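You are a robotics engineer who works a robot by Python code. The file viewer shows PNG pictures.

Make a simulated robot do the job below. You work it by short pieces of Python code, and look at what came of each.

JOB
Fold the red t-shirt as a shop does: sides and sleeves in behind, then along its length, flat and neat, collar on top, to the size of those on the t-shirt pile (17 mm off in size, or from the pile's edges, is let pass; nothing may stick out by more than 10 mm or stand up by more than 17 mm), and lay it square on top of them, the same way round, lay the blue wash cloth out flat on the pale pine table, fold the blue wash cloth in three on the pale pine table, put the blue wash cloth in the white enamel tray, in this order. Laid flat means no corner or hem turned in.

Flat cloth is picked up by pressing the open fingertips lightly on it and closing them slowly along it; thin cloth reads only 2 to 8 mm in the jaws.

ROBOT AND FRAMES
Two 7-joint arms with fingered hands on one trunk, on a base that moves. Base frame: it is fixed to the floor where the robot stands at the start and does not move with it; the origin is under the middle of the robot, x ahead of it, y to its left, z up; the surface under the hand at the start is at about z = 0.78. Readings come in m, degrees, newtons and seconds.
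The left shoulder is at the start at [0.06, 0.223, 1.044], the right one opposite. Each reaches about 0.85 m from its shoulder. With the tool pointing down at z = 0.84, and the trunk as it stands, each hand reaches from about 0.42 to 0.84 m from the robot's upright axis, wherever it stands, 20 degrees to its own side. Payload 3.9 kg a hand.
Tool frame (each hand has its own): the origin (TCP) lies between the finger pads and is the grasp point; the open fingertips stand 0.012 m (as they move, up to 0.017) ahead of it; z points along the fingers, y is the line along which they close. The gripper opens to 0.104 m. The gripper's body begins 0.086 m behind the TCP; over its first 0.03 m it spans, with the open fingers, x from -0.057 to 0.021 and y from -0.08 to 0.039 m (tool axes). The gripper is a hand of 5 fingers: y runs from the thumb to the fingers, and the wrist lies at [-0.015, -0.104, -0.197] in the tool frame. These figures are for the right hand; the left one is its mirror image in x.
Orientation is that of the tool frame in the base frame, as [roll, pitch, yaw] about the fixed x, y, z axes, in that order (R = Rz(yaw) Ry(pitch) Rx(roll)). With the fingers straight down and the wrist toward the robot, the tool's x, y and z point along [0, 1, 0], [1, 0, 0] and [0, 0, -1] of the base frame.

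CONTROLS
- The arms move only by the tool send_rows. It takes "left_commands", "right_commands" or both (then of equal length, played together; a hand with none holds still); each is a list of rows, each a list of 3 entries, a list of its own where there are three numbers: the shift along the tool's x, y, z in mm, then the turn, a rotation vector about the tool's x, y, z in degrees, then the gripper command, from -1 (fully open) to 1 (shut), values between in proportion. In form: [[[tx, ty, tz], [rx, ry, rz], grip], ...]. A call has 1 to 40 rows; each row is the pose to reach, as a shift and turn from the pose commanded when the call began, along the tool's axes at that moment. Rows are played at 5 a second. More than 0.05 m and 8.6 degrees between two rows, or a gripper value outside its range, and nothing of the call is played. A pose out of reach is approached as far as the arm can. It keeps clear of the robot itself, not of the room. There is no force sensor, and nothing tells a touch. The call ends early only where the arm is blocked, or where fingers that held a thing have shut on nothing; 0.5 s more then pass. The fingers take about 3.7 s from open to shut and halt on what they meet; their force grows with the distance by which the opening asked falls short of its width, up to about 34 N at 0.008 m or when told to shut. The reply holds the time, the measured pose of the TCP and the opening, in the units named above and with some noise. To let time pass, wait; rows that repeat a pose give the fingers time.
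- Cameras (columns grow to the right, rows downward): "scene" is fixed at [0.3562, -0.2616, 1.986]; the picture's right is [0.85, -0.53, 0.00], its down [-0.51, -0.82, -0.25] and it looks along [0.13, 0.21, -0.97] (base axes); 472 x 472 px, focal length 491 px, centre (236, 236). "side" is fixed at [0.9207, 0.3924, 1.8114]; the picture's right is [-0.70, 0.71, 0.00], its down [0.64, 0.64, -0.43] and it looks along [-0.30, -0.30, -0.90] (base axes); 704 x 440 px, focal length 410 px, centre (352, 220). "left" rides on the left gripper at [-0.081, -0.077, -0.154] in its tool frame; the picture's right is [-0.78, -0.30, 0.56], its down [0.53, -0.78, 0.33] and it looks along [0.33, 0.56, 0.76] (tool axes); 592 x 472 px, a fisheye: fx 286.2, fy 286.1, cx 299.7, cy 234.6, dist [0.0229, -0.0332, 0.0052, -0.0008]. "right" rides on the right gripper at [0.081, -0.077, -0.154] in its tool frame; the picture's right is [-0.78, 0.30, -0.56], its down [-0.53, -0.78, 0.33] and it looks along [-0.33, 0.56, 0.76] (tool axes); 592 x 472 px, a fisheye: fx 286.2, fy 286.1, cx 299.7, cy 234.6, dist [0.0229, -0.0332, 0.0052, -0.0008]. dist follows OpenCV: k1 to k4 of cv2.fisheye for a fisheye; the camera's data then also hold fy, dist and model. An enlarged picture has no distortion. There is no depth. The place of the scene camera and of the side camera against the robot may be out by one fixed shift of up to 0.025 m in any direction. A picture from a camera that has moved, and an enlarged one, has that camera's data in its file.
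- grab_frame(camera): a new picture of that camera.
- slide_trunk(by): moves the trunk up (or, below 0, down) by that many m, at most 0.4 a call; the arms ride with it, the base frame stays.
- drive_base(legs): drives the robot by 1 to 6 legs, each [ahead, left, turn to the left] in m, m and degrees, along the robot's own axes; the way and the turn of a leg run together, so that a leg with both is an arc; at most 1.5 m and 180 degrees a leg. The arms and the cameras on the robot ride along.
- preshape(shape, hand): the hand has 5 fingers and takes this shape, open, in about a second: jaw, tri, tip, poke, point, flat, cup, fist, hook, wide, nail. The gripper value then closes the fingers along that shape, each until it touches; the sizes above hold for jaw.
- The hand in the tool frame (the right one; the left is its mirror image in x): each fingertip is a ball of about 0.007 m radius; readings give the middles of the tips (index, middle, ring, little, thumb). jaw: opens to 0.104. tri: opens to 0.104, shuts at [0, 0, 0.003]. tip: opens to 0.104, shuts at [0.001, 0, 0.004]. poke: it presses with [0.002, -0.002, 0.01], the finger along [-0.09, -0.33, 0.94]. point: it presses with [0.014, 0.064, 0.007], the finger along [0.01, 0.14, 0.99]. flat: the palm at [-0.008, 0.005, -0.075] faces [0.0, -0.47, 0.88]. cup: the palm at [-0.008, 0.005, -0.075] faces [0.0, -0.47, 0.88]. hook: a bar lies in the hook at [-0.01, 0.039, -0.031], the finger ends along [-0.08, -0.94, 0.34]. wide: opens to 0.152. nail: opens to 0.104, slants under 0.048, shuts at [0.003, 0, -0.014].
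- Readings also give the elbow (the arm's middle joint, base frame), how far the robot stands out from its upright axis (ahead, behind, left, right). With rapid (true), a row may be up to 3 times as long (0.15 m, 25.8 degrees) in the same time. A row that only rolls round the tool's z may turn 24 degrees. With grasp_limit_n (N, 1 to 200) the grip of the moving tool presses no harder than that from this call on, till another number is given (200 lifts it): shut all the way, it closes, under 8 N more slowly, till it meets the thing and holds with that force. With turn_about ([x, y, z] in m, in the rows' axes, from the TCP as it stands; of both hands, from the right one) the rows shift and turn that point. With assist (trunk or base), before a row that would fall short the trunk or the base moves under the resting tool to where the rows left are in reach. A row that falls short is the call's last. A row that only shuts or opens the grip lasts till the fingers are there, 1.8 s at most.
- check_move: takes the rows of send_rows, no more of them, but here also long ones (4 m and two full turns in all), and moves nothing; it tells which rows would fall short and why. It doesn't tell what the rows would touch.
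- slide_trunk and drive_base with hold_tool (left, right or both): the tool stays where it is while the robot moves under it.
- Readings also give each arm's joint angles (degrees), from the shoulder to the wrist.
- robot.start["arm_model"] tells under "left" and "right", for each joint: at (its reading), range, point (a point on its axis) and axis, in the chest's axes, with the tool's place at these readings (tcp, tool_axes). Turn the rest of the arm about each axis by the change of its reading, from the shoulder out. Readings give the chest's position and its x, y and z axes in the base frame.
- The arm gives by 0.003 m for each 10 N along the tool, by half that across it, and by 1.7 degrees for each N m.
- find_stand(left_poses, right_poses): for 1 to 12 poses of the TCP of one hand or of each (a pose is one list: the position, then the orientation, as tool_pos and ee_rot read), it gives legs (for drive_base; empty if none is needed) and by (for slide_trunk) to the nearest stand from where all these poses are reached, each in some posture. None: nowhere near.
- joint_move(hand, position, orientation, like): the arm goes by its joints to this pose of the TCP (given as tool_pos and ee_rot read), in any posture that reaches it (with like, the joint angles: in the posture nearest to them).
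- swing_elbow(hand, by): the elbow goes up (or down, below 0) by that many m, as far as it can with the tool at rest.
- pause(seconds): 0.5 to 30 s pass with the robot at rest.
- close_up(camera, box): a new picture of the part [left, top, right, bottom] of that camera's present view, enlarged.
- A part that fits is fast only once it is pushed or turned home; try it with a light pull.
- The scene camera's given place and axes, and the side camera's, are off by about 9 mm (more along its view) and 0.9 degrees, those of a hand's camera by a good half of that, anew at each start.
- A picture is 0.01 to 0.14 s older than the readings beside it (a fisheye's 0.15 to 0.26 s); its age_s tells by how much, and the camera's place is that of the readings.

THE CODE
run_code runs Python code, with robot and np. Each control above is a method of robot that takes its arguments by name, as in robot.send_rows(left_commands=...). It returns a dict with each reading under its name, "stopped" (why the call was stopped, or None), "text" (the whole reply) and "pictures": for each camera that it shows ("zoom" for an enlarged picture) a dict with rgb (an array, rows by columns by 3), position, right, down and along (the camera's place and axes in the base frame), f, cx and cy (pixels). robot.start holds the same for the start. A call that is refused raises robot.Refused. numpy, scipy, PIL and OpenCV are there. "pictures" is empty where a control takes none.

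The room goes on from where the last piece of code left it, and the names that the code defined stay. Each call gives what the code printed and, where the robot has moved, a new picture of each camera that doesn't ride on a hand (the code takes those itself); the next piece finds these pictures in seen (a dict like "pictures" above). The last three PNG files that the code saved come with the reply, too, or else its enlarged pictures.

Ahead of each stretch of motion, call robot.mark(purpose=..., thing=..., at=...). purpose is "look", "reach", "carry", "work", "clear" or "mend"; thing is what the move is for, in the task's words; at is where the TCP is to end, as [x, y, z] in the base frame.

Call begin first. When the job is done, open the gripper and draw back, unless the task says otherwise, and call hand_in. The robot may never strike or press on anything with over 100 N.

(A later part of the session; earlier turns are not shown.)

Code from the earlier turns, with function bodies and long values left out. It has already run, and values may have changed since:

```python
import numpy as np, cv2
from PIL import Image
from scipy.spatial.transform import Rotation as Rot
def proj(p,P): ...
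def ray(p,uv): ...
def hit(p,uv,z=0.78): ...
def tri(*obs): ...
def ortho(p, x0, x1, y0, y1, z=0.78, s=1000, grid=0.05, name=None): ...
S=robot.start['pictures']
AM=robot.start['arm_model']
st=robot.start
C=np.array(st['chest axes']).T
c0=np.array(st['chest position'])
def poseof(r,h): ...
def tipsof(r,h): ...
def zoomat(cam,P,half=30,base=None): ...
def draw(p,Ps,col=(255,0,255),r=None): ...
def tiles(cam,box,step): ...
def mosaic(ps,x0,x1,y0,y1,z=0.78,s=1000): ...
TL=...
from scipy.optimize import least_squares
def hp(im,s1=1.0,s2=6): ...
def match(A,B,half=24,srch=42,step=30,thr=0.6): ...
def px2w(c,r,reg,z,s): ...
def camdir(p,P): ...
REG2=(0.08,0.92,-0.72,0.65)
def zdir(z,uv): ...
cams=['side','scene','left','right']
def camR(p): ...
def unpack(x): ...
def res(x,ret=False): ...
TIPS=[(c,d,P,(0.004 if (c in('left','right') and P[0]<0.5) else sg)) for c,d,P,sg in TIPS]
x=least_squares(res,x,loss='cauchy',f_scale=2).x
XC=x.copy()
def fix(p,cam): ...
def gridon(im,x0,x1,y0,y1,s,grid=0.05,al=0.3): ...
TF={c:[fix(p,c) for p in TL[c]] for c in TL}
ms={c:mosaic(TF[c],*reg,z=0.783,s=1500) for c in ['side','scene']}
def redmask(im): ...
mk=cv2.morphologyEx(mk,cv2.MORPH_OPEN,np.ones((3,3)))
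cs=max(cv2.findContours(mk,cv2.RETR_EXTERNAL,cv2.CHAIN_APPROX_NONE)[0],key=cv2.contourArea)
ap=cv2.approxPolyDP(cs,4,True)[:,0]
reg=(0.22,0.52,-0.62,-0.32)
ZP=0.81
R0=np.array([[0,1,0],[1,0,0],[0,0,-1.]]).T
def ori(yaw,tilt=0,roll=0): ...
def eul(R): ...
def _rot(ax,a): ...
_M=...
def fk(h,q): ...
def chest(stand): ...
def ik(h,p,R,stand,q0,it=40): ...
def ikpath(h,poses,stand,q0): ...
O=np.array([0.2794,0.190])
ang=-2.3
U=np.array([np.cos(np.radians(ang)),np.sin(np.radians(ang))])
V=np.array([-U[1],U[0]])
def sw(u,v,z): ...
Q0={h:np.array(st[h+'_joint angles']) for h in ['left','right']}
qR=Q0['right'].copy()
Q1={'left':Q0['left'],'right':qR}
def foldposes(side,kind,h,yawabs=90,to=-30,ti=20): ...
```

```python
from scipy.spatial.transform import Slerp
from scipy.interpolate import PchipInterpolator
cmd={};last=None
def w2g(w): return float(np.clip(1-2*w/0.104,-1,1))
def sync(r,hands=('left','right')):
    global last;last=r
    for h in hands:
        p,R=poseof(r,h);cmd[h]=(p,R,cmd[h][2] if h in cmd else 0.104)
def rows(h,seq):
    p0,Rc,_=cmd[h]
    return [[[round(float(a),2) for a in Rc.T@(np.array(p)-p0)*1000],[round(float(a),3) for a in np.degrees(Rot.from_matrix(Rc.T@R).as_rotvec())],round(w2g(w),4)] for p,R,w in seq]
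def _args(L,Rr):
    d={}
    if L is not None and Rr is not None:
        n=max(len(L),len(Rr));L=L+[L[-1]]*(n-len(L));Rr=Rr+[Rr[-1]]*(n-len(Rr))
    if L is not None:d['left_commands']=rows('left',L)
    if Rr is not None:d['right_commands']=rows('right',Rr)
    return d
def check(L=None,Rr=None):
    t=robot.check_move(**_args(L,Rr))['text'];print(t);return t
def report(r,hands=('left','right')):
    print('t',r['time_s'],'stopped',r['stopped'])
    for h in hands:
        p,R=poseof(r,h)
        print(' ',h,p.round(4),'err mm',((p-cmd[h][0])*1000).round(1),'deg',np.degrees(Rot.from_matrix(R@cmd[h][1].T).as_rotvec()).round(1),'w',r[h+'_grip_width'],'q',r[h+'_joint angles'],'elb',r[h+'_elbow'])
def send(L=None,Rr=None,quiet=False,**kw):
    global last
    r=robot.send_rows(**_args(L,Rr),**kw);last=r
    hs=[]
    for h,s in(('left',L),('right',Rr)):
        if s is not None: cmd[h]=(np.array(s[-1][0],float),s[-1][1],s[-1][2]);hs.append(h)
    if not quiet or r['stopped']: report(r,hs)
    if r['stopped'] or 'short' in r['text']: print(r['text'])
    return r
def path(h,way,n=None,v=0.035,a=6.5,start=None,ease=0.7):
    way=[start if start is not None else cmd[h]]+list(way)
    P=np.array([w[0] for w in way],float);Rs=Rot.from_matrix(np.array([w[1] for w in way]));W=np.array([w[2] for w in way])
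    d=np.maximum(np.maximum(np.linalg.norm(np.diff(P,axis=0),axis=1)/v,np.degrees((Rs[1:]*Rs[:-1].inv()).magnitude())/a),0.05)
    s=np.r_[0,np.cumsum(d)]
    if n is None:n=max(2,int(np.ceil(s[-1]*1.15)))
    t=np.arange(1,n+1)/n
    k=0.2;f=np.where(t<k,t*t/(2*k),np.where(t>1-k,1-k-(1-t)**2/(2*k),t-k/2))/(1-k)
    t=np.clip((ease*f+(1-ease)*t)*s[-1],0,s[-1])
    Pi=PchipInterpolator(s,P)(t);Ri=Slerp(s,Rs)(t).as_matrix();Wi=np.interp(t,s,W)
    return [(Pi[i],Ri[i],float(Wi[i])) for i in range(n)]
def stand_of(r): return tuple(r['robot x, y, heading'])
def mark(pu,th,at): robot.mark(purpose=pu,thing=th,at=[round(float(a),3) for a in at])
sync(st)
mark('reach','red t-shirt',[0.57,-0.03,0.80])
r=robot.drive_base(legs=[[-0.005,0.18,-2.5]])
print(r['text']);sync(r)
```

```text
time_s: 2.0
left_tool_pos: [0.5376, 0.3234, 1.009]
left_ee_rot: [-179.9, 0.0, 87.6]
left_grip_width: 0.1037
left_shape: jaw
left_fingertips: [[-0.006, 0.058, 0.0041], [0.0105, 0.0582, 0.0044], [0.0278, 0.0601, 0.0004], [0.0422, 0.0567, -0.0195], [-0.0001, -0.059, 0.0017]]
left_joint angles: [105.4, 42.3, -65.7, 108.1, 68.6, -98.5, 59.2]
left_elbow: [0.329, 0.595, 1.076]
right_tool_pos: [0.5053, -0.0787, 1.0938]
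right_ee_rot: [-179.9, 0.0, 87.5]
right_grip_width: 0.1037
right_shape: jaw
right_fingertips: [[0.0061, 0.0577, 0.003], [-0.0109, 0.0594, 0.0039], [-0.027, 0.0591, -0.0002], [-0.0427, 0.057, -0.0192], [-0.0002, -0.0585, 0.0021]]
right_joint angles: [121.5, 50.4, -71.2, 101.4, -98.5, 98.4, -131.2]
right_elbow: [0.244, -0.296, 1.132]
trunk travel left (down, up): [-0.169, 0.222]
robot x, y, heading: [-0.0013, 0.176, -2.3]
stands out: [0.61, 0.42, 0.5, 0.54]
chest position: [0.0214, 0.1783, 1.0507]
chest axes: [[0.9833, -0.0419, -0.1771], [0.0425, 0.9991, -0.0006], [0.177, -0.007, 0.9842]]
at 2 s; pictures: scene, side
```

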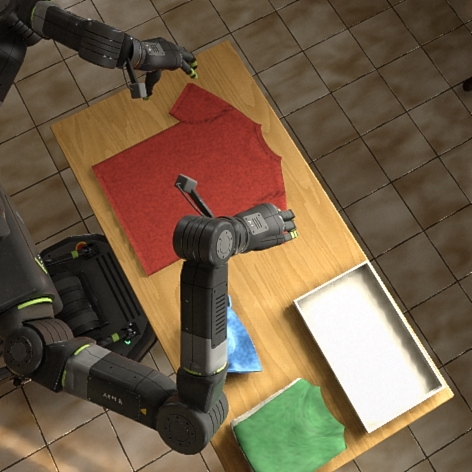

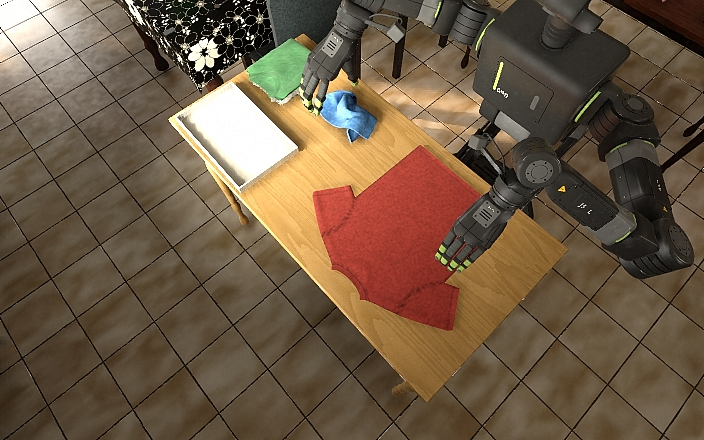

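```python
def shot(cam,reg,z=0.78,zoom=None):
    b=fix(robot.grab_frame(camera=cam)['pictures'][cam],cam);H,W=b['rgb'].shape[:2]
    if cam in('left','right') and zoom is None: return [b]
    uv=proj(b,np.array([[xx,yy,zz] for xx in reg[:2] for yy in reg[2:] for zz in (z,z+0.03)]))
    box=[int(max(0,uv[:,0].min()-3)),int(max(0,uv[:,1].min()-3)),int(min(W,uv[:,0].max()+3)),int(min(H,uv[:,1].max()+3))]
    if zoom is None: return [fix(robot.close_up(camera=cam,box=box)['pictures']['zoom'],cam)]
    return [fix(p,cam) for p in tiles(cam,box,zoom)]
def top(reg,z=0.783,s=1500,cs=('side','scene'),grid=0.05,name='a.png',zoom=None):
    global TOP
    TOP={c:shot(c,reg,z,zoom if c in('side','scene') else None) for c in cs}
    im=np.hstack([gridon(mosaic(TOP[c],*reg,z=z,s=s),*reg,s,grid,0.22) for c in cs]);Image.fromarray(im).save(name);return im
top((0.22,0.52,-0.6,-0.33),z=0.811,s=2500,grid=0.02)
PILE=TOP
z=robot.close_up(camera='side',box=[260,0,520,130])['pictures']['zoom'];Image.fromarray((255*(z['rgb']/255.)**0.6).astype(np.uint8)).save('b.png')
REF=mosaic(TF['side'],*REG2,z=0.784,s=1000)
for h in['left','right']:
    ps=[fix(p,h) for p in tiles(h,[200,100,560,460] if h=='left' else [30,100,390,460],180)]
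    m=match(REF,mosaic(ps,*REG2,z=0.784,s=1000),srch=15,thr=0.55)
    print(h,len(m),'offset x,y mm',-np.median(m[:,3]-m[:,1]).round(1),-np.median(m[:,2]-m[:,0]).round(1))
for uv in [(398,78),(466,66),(437,58)]: print(hit(fix(S['side'],'side'),uv,0).round(2))
```

```text
left 155 offset x,y mm -0.1 2.2
right 146 offset x,y mm -0.4 2.1
[-0.49 -0.66 -0.  ]
[-0.84 -0.44  0.  ]
[-0.77 -0.61 -0.  ]
at 2 s; pictures: a.png, b.png
```

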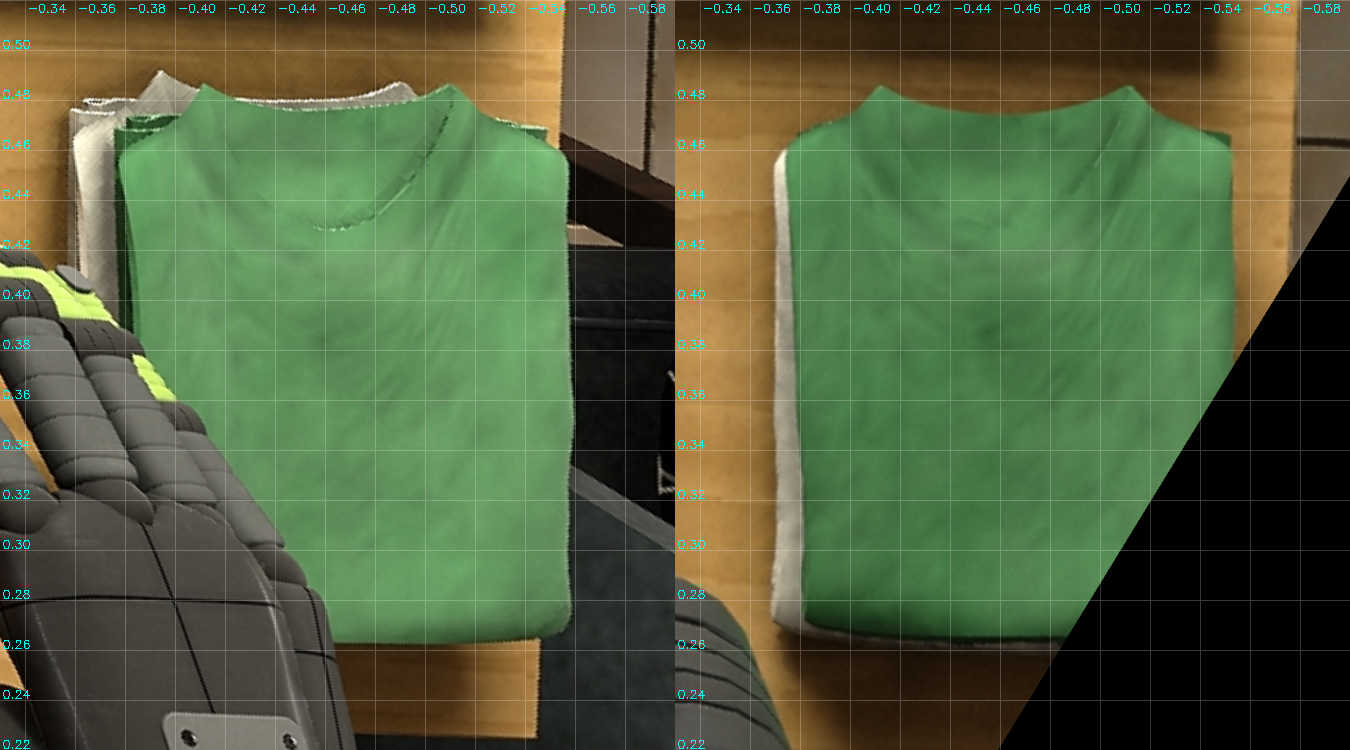

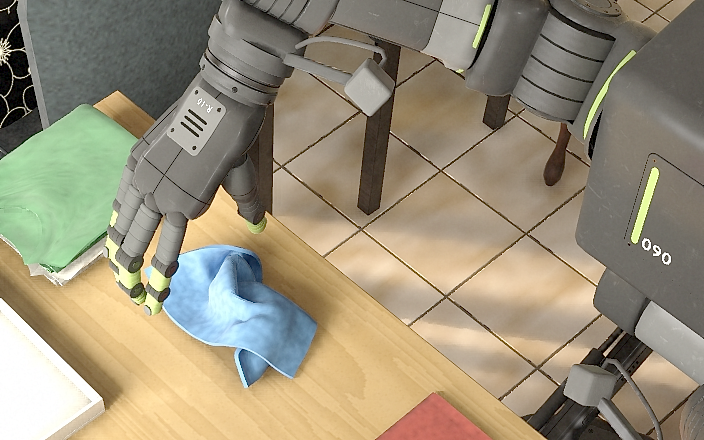

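```python
OFF=np.array([-0.0002,0.0021,0]);OFFA=0.0   # reported = Rz(OFFA) about PIV, true + OFF
PIV=np.array([0.45,0.1,0])
def r2t(p): return Rot.from_euler('z',-OFFA,degrees=True).apply(np.array(p)-OFF-PIV)+PIV
def t2r(p): return Rot.from_euler('z',OFFA,degrees=True).apply(np.array(p)-PIV)+PIV+OFF
def RzO(): return Rot.from_euler('z',-OFFA,degrees=True).as_matrix()
def poseof(r,h): return r2t(r[h+'_tool_pos']),RzO()@Rot.from_euler('xyz',r[h+'_ee_rot'],degrees=True).as_matrix()
def fix(p,cam):
    i=cams.index(cam);R=camR(p);q=dict(p);q['position']=np.array(p['position'])+R@XC[6*i:6*i+3]
    R2=R@Rot.from_rotvec(XC[6*i+3:6*i+6]).as_matrix()
    if i>=2: q['position']=r2t(q['position']);R2=RzO()@R2
    q['right'],q['down'],q['along']=R2.T;return q
sync(r)
stand=(-0.001,0.176,-2.3)
RR=ori(90+ang);RL=ori(-90+ang)
pS=sw(0.30,-0.209,0.90);pH=sw(0.024,-0.141,0.825)
q,e,_=ik('right',pS,RR,stand,[85,45,-73,73,111,-75,-65]);print(q.round(),e)
mark('reach','red t-shirt',sw(0.30,-0.209,0.797))
r=robot.joint_move(hand='right',position=[float(a) for a in t2r(pS)],orientation=eul(RR),like=[float(a) for a in q])
sync(r,['right']);report(r)
L=path('left',[(sw(0.09,-0.07,0.90),ori(-70+ang),0.05),(pH,RL,0.032)],n=18)
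Rr=path('right',[(sw(0.30,-0.209,0.825),RR,0.032)],n=18)
check(L,Rr)
```

```text
[ 96.  39. -71.  70. 113. -84. -58.] 5.42743144906869e-08
t 7.8 stopped None
  left [0.5379 0.3205 1.009 ] err mm [ 0.1 -0.8  0. ] deg [0. 0. 0.] w 0.1037 q [105.4, 42.3, -65.6, 108.2, 68.6, -98.5, 59.3] elb [0.329, 0.595, 1.076]
  right [ 0.5706 -0.0309  0.8999] err mm [0. 0. 0.] deg [0. 0. 0.] w 0.1037 q [96.2, 39.1, -72.2, 69.9, 113.5, -84.1, -58.7] elb [0.307, -0.25, 1.032]
every row is in reach
left fingertips at the last pose, as now bent (base frame): [[0.288, -0.008, 0.823], [0.305, -0.01, 0.822], [0.322, -0.011, 0.826], [0.337, -0.009, 0.845], [0.299, 0.109, 0.824]]
right fingertips at the last pose, as now bent (base frame): [[0.567, 0.029, 0.822], [0.584, 0.03, 0.821], [0.601, 0.029, 0.825], [0.616, 0.026, 0.844], [0.568, -0.088, 0.823]]
at 8 s; pictures: scene, side
```

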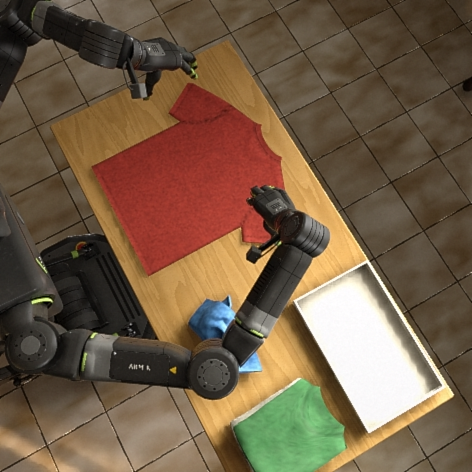

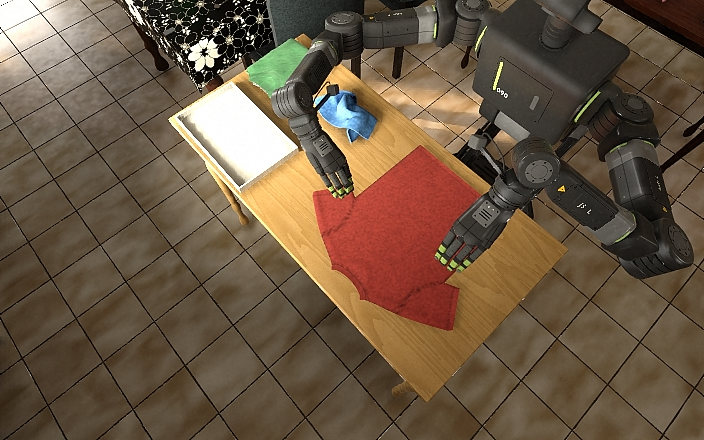

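```python
sync(r,['left'])
L=path('left',[(sw(0.09,-0.07,0.90),ori(-70+ang),0.05),(pH,RL,0.032)],n=18)
Rr=path('right',[(sw(0.30,-0.209,0.825),RR,0.032)],n=18)
t=check(L+[(p,R,0) for p,R in foldposes(-1,'hem','left')],Rr+[(p,R,0) for p,R in foldposes(-1,'sleeve','right')])
def handpics(name='c.png',half=70,hs=('left','right'),tips=False):
    row=[]
    for h in hs:
        b=robot.grab_frame(camera=h)['pictures'][h];p,R=poseof(last,h)
        z=fix(zoomat(h,t2r(p),half=half,base=b),h);HP[h]=z
        z=dict(z,rgb=(255*(z['rgb']/255.)**0.75).astype(np.uint8))
        row.append(draw(z,tipsof(last,h)) if tips else z['rgb'])
    Image.fromarray(np.hstack(row)).save(name)
HP={}
if 'every row is in reach' in t:
    r=send(L,Rr)
    for h in['left','right']:print(r[h+'_fingertips'],tipsof(r,h).round(4))
    handpics(tips=True)
```

```text
every row is in reach
left fingertips at the last pose, as now bent (base frame): [[0.29, 0.091, 0.813], [0.307, 0.089, 0.812], [0.324, 0.089, 0.816], [0.339, 0.098, 0.833], [0.301, 0.201, 0.774]]
right fingertips at the last pose, as now bent (base frame): [[0.577, 0.254, 0.763], [0.594, 0.254, 0.762], [0.611, 0.255, 0.766], [0.626, 0.262, 0.783], [0.578, 0.153, 0.823]]
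t 12.6 stopped None
  left [0.2973 0.0484 0.8262] err mm [-0.4  0.2  1.2] deg [-0.2 -0.1 -0. ] w 0.032 q [83.2, 13.6, -79.1, 121.0, 69.5, -68.1, 15.2] elb [0.38, 0.443, 0.955]
  right [ 0.5708 -0.0307  0.8251] err mm [0.  0.2 0.1] deg [ 0.  -0.   0.1] w 0.0324 q [88.1, 39.3, -72.3, 70.6, 110.4, -78.3, -62.7] elb [0.302, -0.25, 0.996]
[[-0.0058, 0.0229, 0.0036], [0.0111, 0.0232, 0.0038], [0.0277, 0.0244, 0.0004], [0.0423, 0.0249, -0.0128], [0.0006, -0.0227, 0.0027]] [[0.2906 0.0257 0.8227]
 [0.3075 0.0248 0.8225]
 [0.324  0.0229 0.8259]
 [0.3385 0.0219 0.8392]
 [0.2988 0.071  0.8234]]
[[0.0062, 0.0229, 0.0042], [-0.0107, 0.0232, 0.0028], [-0.0262, 0.024, 0.0005], [-0.0432, 0.026, -0.0128], [0.0, -0.0244, 0.003]] [[ 0.5655 -0.0076  0.8209]
 [ 0.5824 -0.0079  0.8223]
 [ 0.5979 -0.0077  0.8246]
 [ 0.615  -0.0064  0.8379]
 [ 0.5699 -0.0551  0.8221]]
at 13 s; pictures: scene, side, c.png
```

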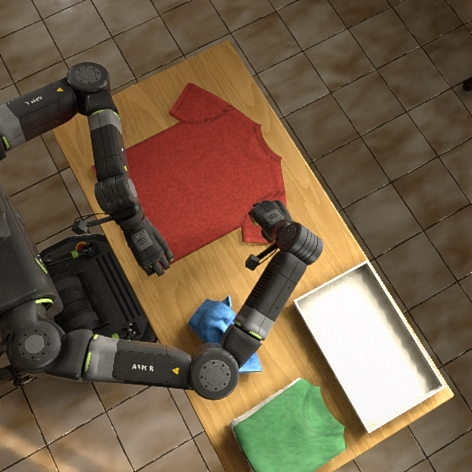

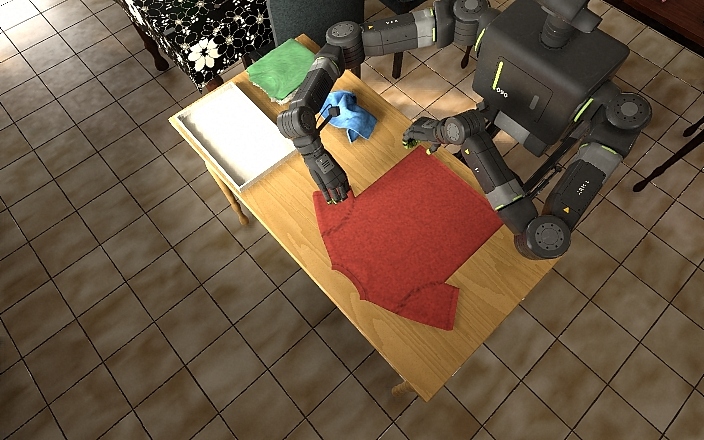

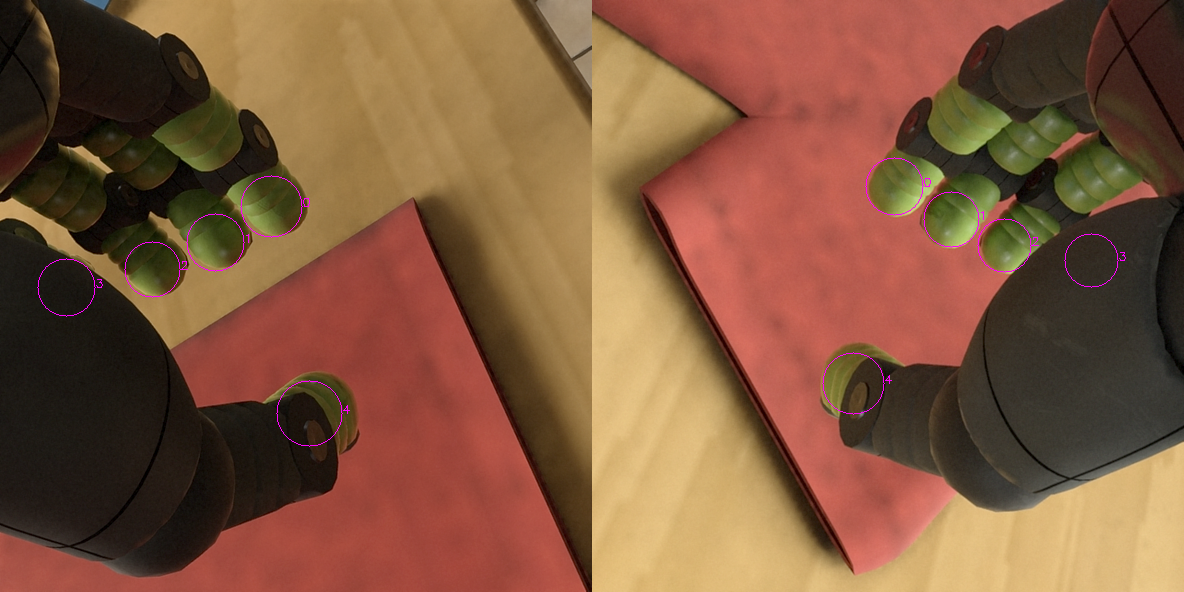

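```python
L=path('left',[(sw(0.024,-0.139,0.7915),RL,0.032)],n=6)
Rr=path('right',[(sw(0.30,-0.209,0.7915),RR,0.032)],n=6)
r=send(L,Rr)
for h in['left','right']:print(r[h+'_fingertips'],tipsof(r,h).round(4)[:,2])
handpics()
```

```text
t 14.2 stopped None
  left [0.2969 0.0507 0.7933] err mm [-0.9  0.6  1.8] deg [-0.2 -0.1 -0. ] w 0.032 q [79.6, 14.7, -82.2, 120.5, 65.2, -65.6, 13.8] elb [0.373, 0.45, 0.934]
  right [ 0.5708 -0.0309  0.7936] err mm [ 0.  -0.   2.1] deg [-0.  -0.1  0.2] w 0.0328 q [85.7, 39.1, -73.9, 69.7, 110.2, -75.3, -65.2] elb [0.3, -0.249, 0.984]
[[-0.0053, 0.0223, 0.0036], [0.0111, 0.0232, 0.0038], [0.0277, 0.0244, 0.0004], [0.0423, 0.0249, -0.0128], [-0.0002, -0.0239, 0.003]] [0.7898 0.7896 0.793  0.8063 0.7902]
[[0.0062, 0.0229, 0.0042], [-0.0107, 0.0232, 0.0028], [-0.0262, 0.024, 0.0005], [-0.0432, 0.026, -0.0128], [0.0, -0.0244, 0.003]] [0.7894 0.7908 0.7931 0.8065 0.7906]
at 14 s; pictures: scene, side, c.png
```

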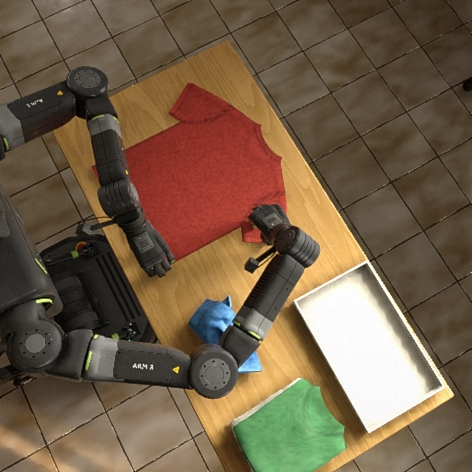

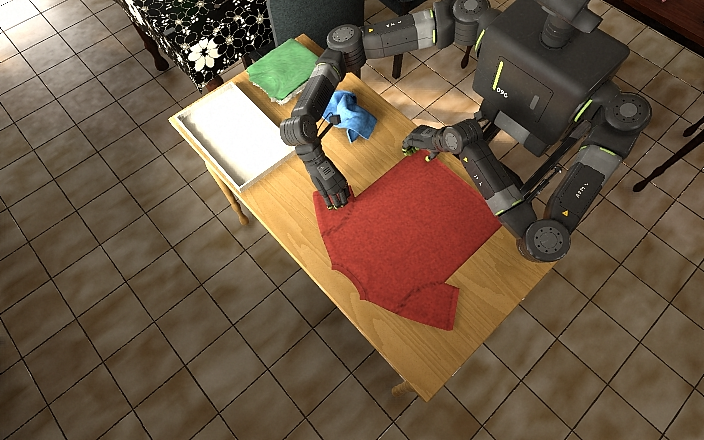

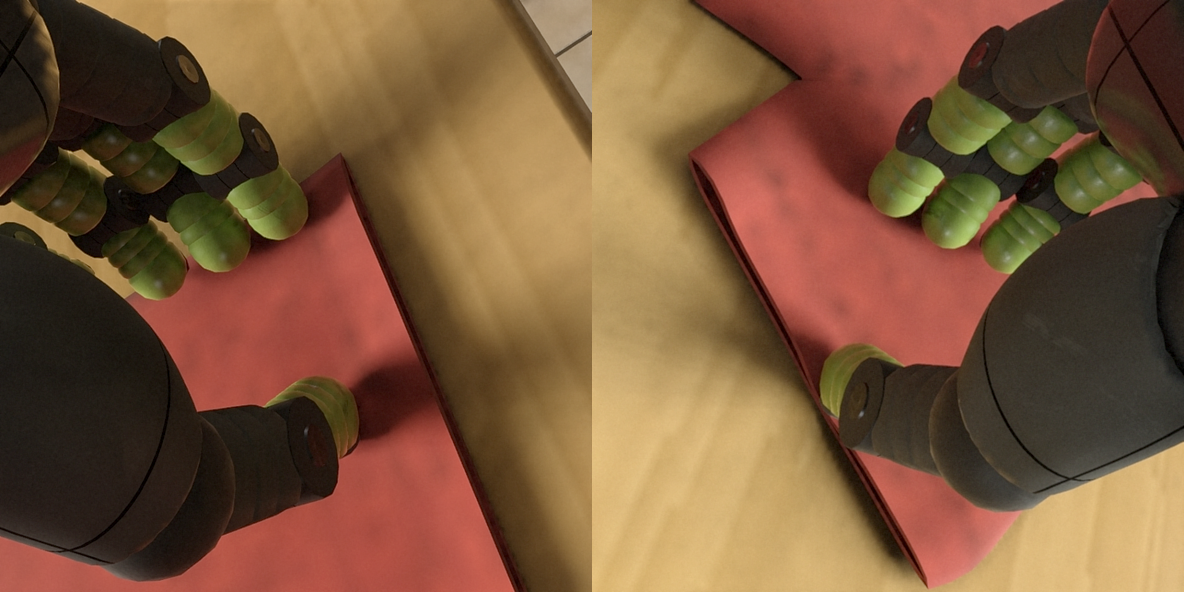

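```python
def closing(h,dirv,w_end=0.006,dz=0.0,step=0.004,share=1.0):
    p,R,w0=cmd[h];out=[];p=p+[0,0,dz]
    out.append((p,R,w0))
    for w in np.arange(w0-step,-1e-6,-step):
        out.append((p+np.array(dirv)*share*(w0-max(w,w_end))/2,R,max(float(w),0)))
    out.append((out[-1][0],R,0.0));out.append(out[-1])
    return out
V3=np.r_[V,0];U3=np.r_[U,0]
r=send(closing('left',V3,dz=-0.0015),closing('right',V3))
for h in['left','right']:print(r[h+'_fingertips'],tipsof(r,h).round(4)[:,2])
handpics()
```

```text
t 17.3 stopped None
  left [0.2967 0.0633 0.7935] err mm [-1.6  0.2  3.5] deg [-0.4  0.  -0.1] w 0.0008 q [79.3, 17.2, -81.8, 122.3, 65.8, -65.3, 13.0] elb [0.37, 0.464, 0.934]
  right [ 0.5711 -0.018   0.7941] err mm [-0.2 -0.1  2.6] deg [ 0.2 -0.   0.2] w 0.002 q [85.7, 37.9, -73.8, 69.9, 109.7, -74.8, -63.9] elb [0.304, -0.244, 0.983]
[[-0.0053, 0.0113, 0.0051], [0.011, 0.004, 0.0026], [0.0276, 0.0028, 0.0007], [0.0428, 0.0048, -0.0117], [-0.0024, 0.0022, -0.0006]] [0.7885 0.7909 0.7928 0.8052 0.7941]
[[0.0078, 0.012, 0.0047], [-0.0103, 0.008, 0.0032], [-0.0266, 0.0031, 0.0002], [-0.0425, 0.0047, -0.0119], [0.0006, 0.004, -0.0029]] [0.7894 0.7909 0.7939 0.806  0.797 ]
at 18 s; pictures: scene, side, c.png
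```

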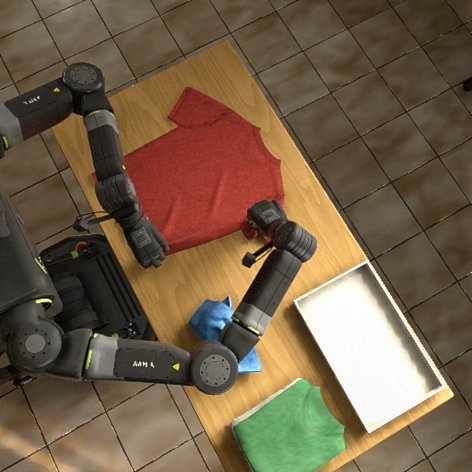

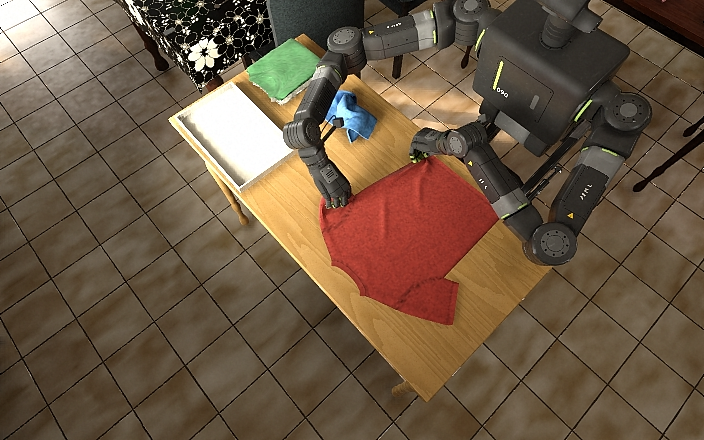

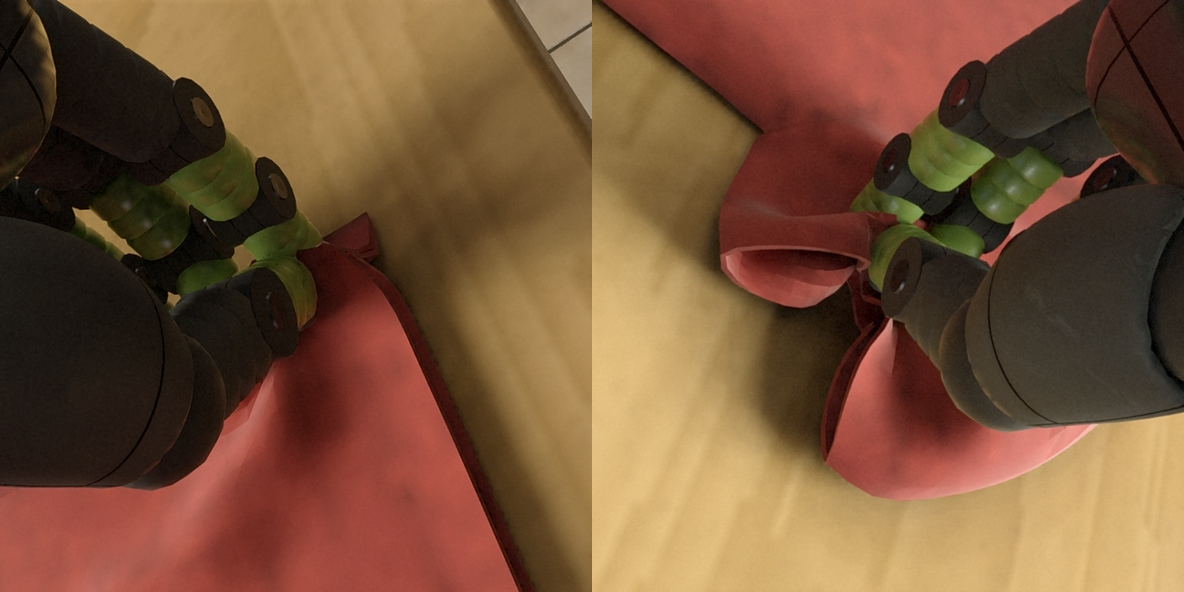

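```python
top((0.22,0.78,-0.1,0.48),s=1250,zoom=130)
def outline(reg,z=0.783,s=1500,eps=4,cs=None):
    mk=0
    for c in (cs or TOP): mk=mk|redmask(mosaic(TOP[c],*reg,z=z,s=s))
    mk=cv2.morphologyEx(mk,cv2.MORPH_OPEN,np.ones((3,3)))
    cs=max(cv2.findContours(mk,cv2.RETR_EXTERNAL,cv2.CHAIN_APPROX_NONE)[0],key=cv2.contourArea)
    ap=cv2.approxPolyDP(cs,eps,True)[:,0]
    P=np.array([px2w(c+.5,r+.5,reg,0,s)[:2] for c,r in ap]);return P
def uv_(P): P=np.array(P)[...,:2]-O;return np.stack([P@U,P@V],-1)
P=outline((0.22,0.78,-0.1,0.48));print(np.hstack([P,uv_(P)]).round(3))
```

```text
[[ 0.626  0.42   0.337  0.243]
 [ 0.614  0.428  0.325  0.252]
 [ 0.527  0.377  0.24   0.197]
 [ 0.524  0.372  0.237  0.192]
 [ 0.538  0.338  0.253  0.158]
 [ 0.305  0.338  0.02   0.149]
 [ 0.274  0.264 -0.008  0.074]
 [ 0.273  0.076 -0.002 -0.114]
 [ 0.288  0.07   0.013 -0.12 ]
 [ 0.304  0.073  0.029 -0.116]
 [ 0.302  0.064  0.027 -0.125]
 [ 0.326  0.062  0.051 -0.126]
 [ 0.334  0.056  0.06  -0.132]
 [ 0.336  0.046  0.063 -0.141]
 [ 0.447  0.021  0.174 -0.162]
 [ 0.532  0.007  0.26  -0.173]
 [ 0.53  -0.019  0.258 -0.199]
 [ 0.536 -0.03   0.266 -0.209]
 [ 0.556 -0.027  0.285 -0.206]
 [ 0.561 -0.017  0.29  -0.196]
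 [ 0.559 -0.005  0.287 -0.184]
 [ 0.546 -0.012  0.275 -0.191]
 [ 0.552 -0.006  0.281 -0.185]
 [ 0.554  0.004  0.281 -0.175]
 [ 0.56   0.014  0.288 -0.165]
 [ 0.576  0.014  0.304 -0.164]
 [ 0.59   0.     0.318 -0.177]
 [ 0.603 -0.005  0.331 -0.182]
 [ 0.602 -0.012  0.331 -0.189]
 [ 0.617 -0.02   0.346 -0.196]
 [ 0.6   -0.041  0.329 -0.218]
 [ 0.599 -0.052  0.329 -0.229]
 [ 0.622 -0.038  0.351 -0.214]
 [ 0.668  0.014  0.395 -0.16 ]
 [ 0.705  0.093  0.429 -0.08 ]
 [ 0.72   0.11   0.443 -0.062]
 [ 0.708  0.136  0.431 -0.036]
 [ 0.706  0.174  0.427  0.001]
 [ 0.714  0.208  0.434  0.035]
 [ 0.724  0.218  0.443  0.046]
 [ 0.71   0.238  0.429  0.066]
 [ 0.674  0.335  0.388  0.161]]
at 22 s; pictures: a.png
```

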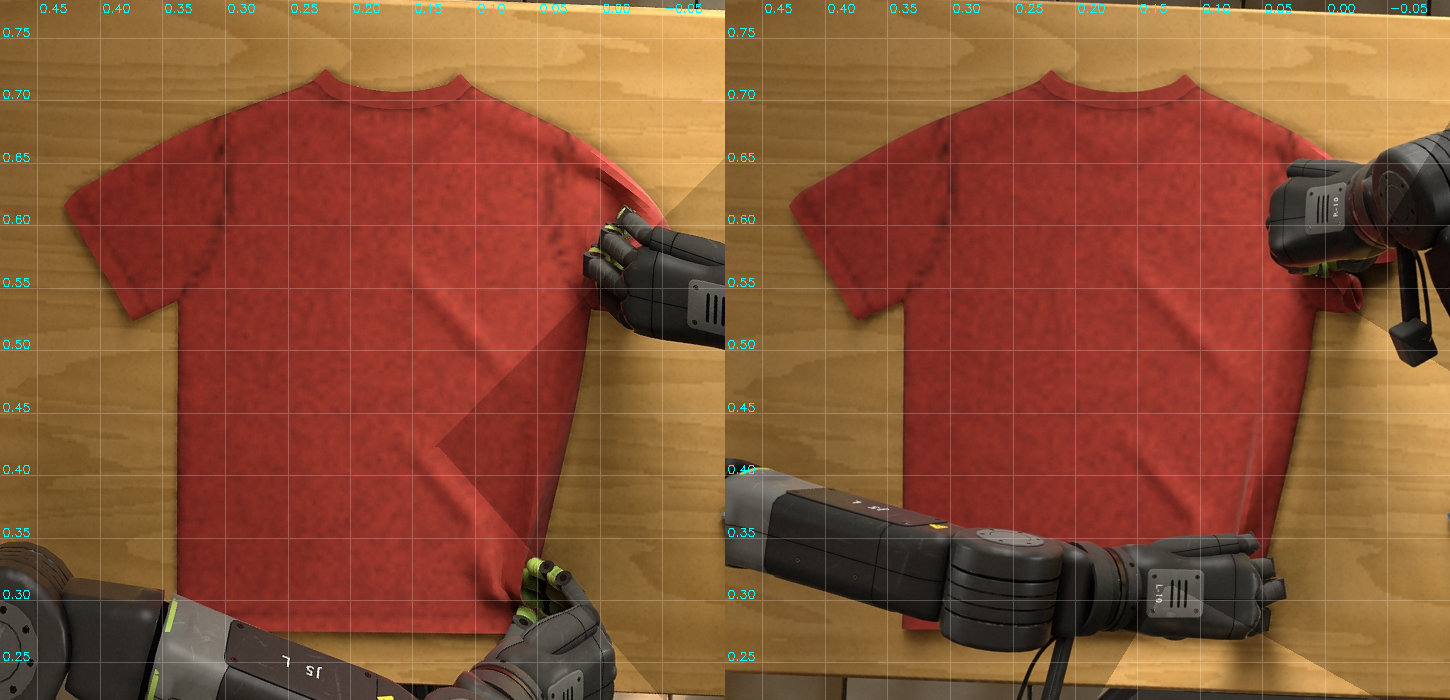

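```python
O=np.array([0.2745,0.1725]);ang=-0.9
def setframe(o,a):
    global O,ang,U,V,U3,V3
    O=np.array(o,float);ang=a;U=np.array([np.cos(np.radians(ang)),np.sin(np.radians(ang))]);V=np.array([-U[1],U[0]]);V3=np.r_[V,0];U3=np.r_[U,0]
setframe(O,ang)
uL,vL=uv_(cmd['left'][0]);uR,vR=uv_(cmd['right'][0]);print(uL,vL,uR,vR)
PO=np.array([0,0.006,0.002])   # pinch point in the tool frame
def at(u,v,z,R,w=0.0): return (sw(u,v,z)-R@PO,R,w)
L=path('left',[at(uL,-0.109,0.812,ori(-90+ang,2)),at(uL,-0.091,0.824,ori(-90+ang,10)),at(uL,-0.074,0.818,ori(-90+ang,17)),at(uL,-0.065,0.806,ori(-90+ang,22))],n=16)
Rr=path('right',[at(uR,-0.158,0.838,ori(90+ang,-3)),at(uR,-0.092,0.872,ori(90+ang,-14)),at(uR,-0.035,0.850,ori(90+ang,-24)),at(uR,-0.008,0.812,ori(90+ang,-30))],n=16)
mark('work','red t-shirt',Rr[-1][0])
r=send(L,Rr)
handpics(half=120)
top((0.22,0.78,-0.05,0.48),s=1250,zoom=150)
```

```text
0.025538898753717343 -0.10897395306483575 0.2997462574626381 -0.18569633851965087
t 26.5 stopped None
  left [0.2981 0.1138 0.8067] err mm [-1.   0.4  1.1] deg [-0.2  0.  -0.1] w 0.0 q [65.8, 39.9, -75.5, 133.6, 66.0, -42.1, -1.1] elb [0.297, 0.585, 0.901]
  right [0.5745 0.1559 0.8169] err mm [0.5 0.3 0.2] deg [ 0.   0.  -0.1] w 0.0012 q [99.2, 2.2, -89.0, 54.5, 93.1, -84.8, -39.3] elb [0.377, -0.053, 1.041]
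at 27 s; pictures: scene, side, c.png, a.png
```

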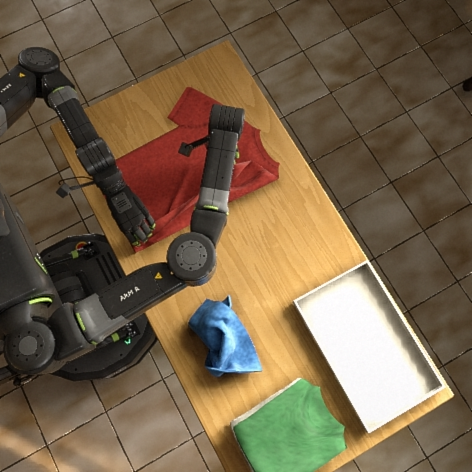

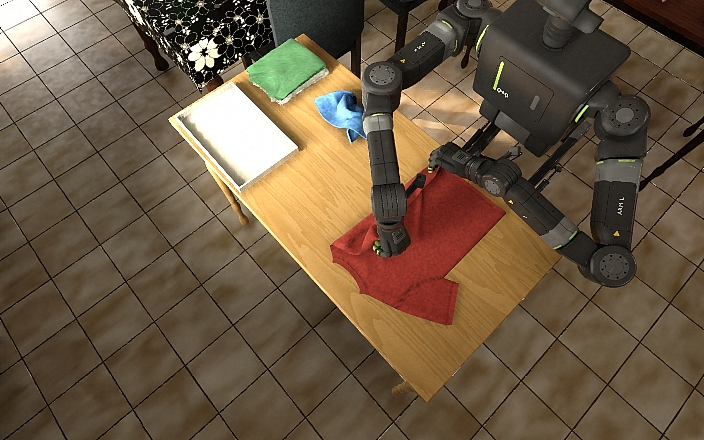

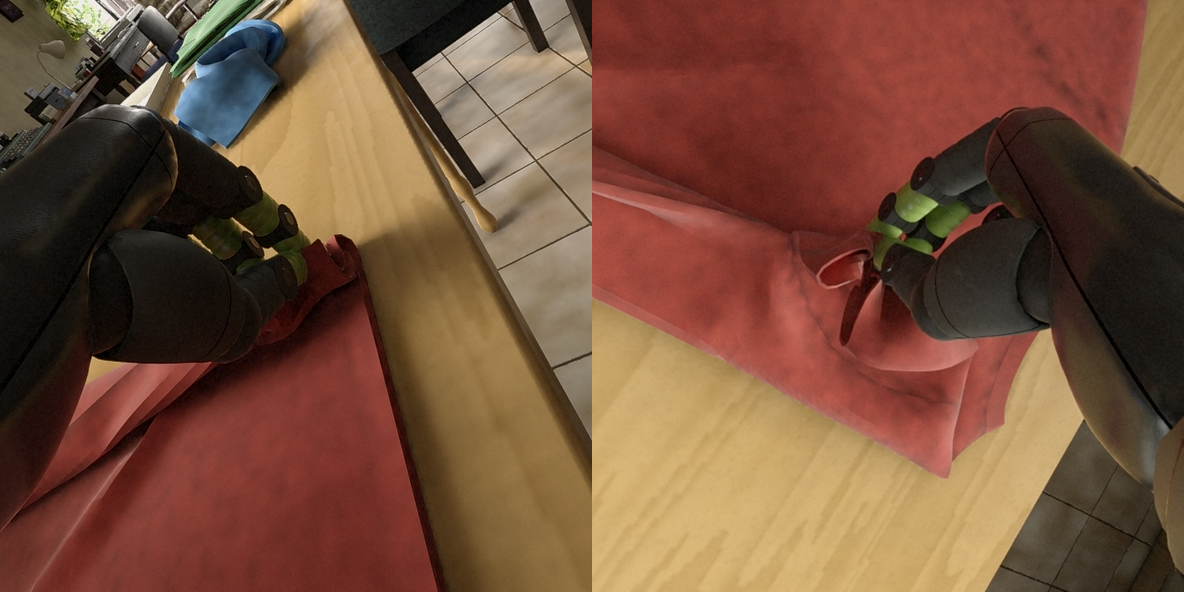

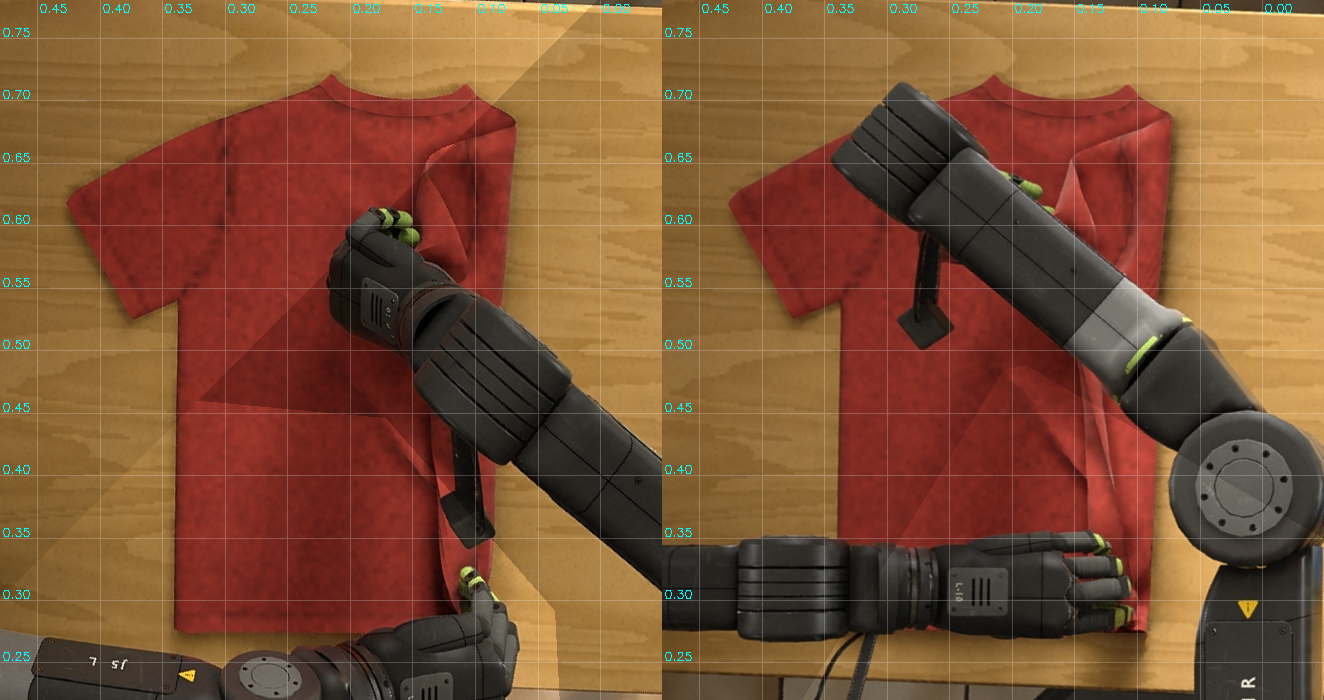

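```python
handpics(half=45)
z1=zoomat('scene',[0.36,0.12,0.79],half=40);z2=zoomat('side',[0.36,0.12,0.79],half=37)
Image.fromarray(np.hstack([z1['rgb'][:440],z2['rgb']])).save('a.png')
Image.fromarray(np.hstack([robot.grab_frame(camera=h)['pictures'][h]['rgb'] for h in['left','right']])).save('b.png')
```

```text
at 27 s; pictures: c.png, a.png, b.png
```

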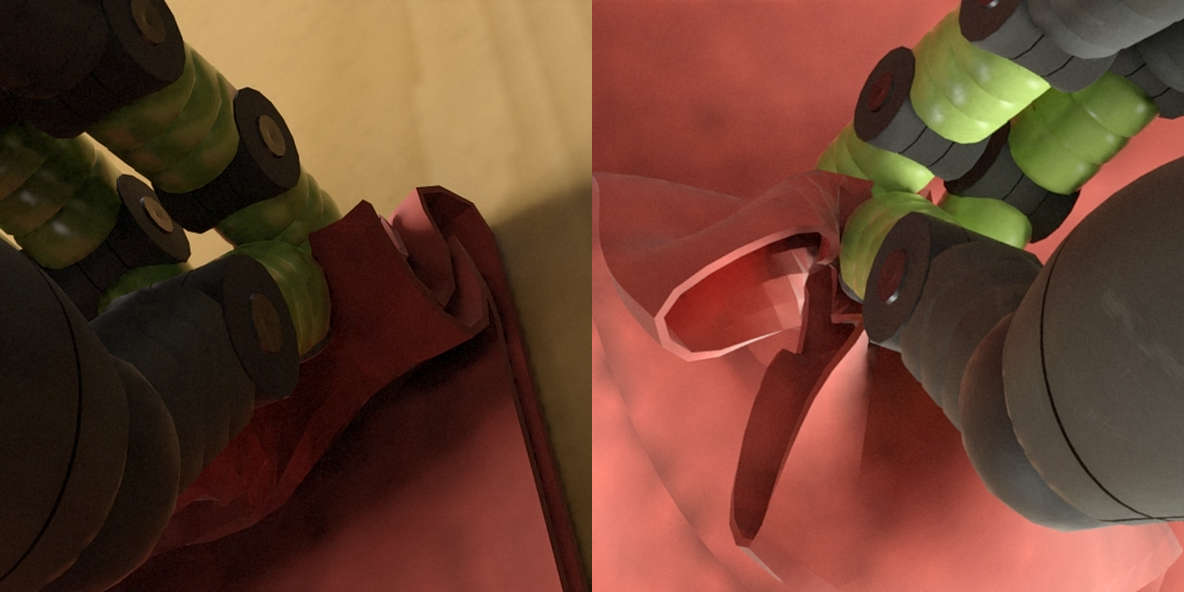

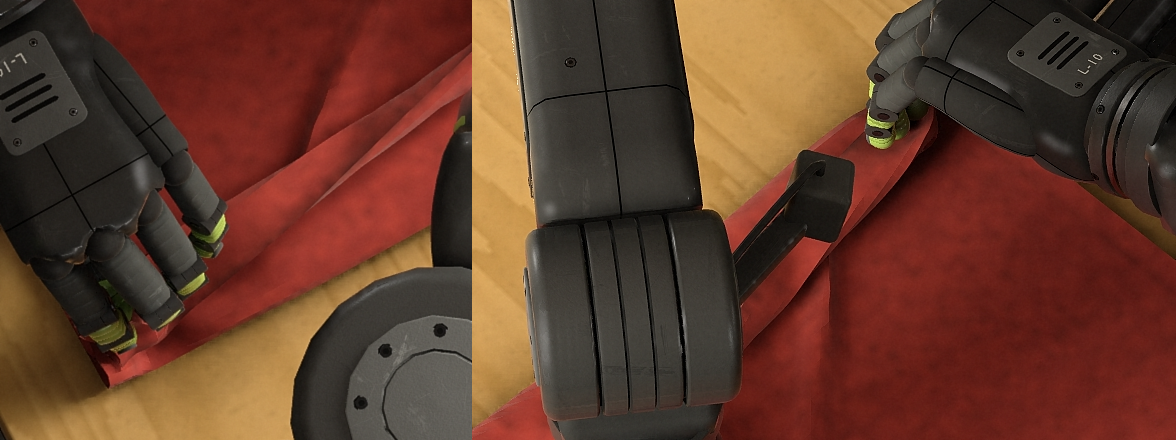

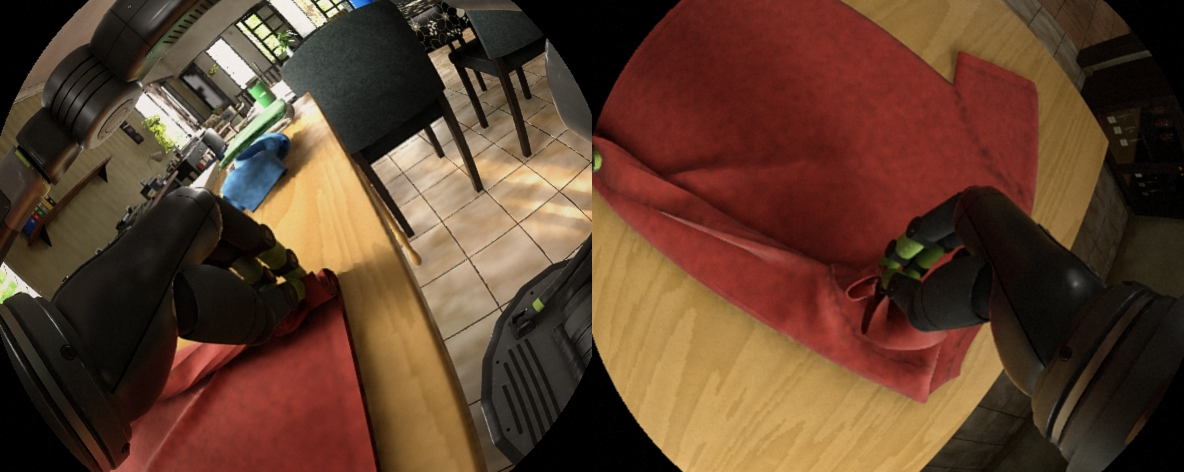

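```python
def tipat(u,v,z,R,w,side):  # side +1: finger tips, -1: thumb tip
    return (sw(u,v,z)-R@np.array([0,side*(w/2+0.007),0.0035]),R,w)
L=path('left',[tipat(uL,-0.070,0.802,ori(-90+ang,12),0.02,1)],n=5)
L+=path('left',[tipat(uL,-0.048,0.801,ori(-90+ang,4),0.032,1),tipat(uL,-0.022,0.802,ori(-90+ang,0),0.032,1),tipat(uL,-0.005,0.85,ori(-90+ang,0),0.032,1)],n=11,start=L[-1])
Rr=path('right',[tipat(uR,-0.010,0.803,ori(90+ang,-16),0.02,-1)],n=5)
Rr+=path('right',[tipat(uR,0.018,0.802,ori(90+ang,-6),0.032,-1),tipat(uR,0.05,0.803,ori(90+ang,0),0.032,-1),tipat(uR,0.065,0.86,ori(90+ang,0),0.032,-1)],n=11,start=Rr[-1])
mark('clear','red t-shirt',Rr[-1][0])
check(L,Rr)
r=send(L,Rr)
top((0.22,0.78,-0.05,0.48),s=1250,zoom=150)
Image.fromarray(np.hstack([robot.grab_frame(camera=h)['pictures'][h]['rgb'] for h in['left','right']])).save('b.png')
```

```text
every row is in reach
left fingertips at the last pose, as now bent (base frame): [[0.292, 0.183, 0.849], [0.311, 0.19, 0.852], [0.326, 0.191, 0.853], [0.342, 0.189, 0.866], [0.296, 0.191, 0.854]]
right fingertips at the last pose, as now bent (base frame): [[0.568, 0.271, 0.858], [0.586, 0.265, 0.861], [0.603, 0.259, 0.864], [0.619, 0.261, 0.876], [0.574, 0.262, 0.866]]
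t 30.3 stopped None
  left [0.2989 0.1905 0.8539] err mm [-1.4  0.4  0.4] deg [-0.1  0.1 -0.1] w 0.0293 q [84.7, 41.4, -71.6, 137.7, 84.2, -67.0, 6.0] elb [0.327, 0.59, 0.981]
  right [0.5762 0.2562 0.8633] err mm [ 0.6  0.4 -0.2] deg [-0.1  0.2  0. ] w 0.0312 q [95.5, 3.4, -76.3, 56.3, 102.8, -70.4, -42.4] elb [0.376, -0.061, 1.022]
at 30 s; pictures: scene, side, a.png, b.png
```

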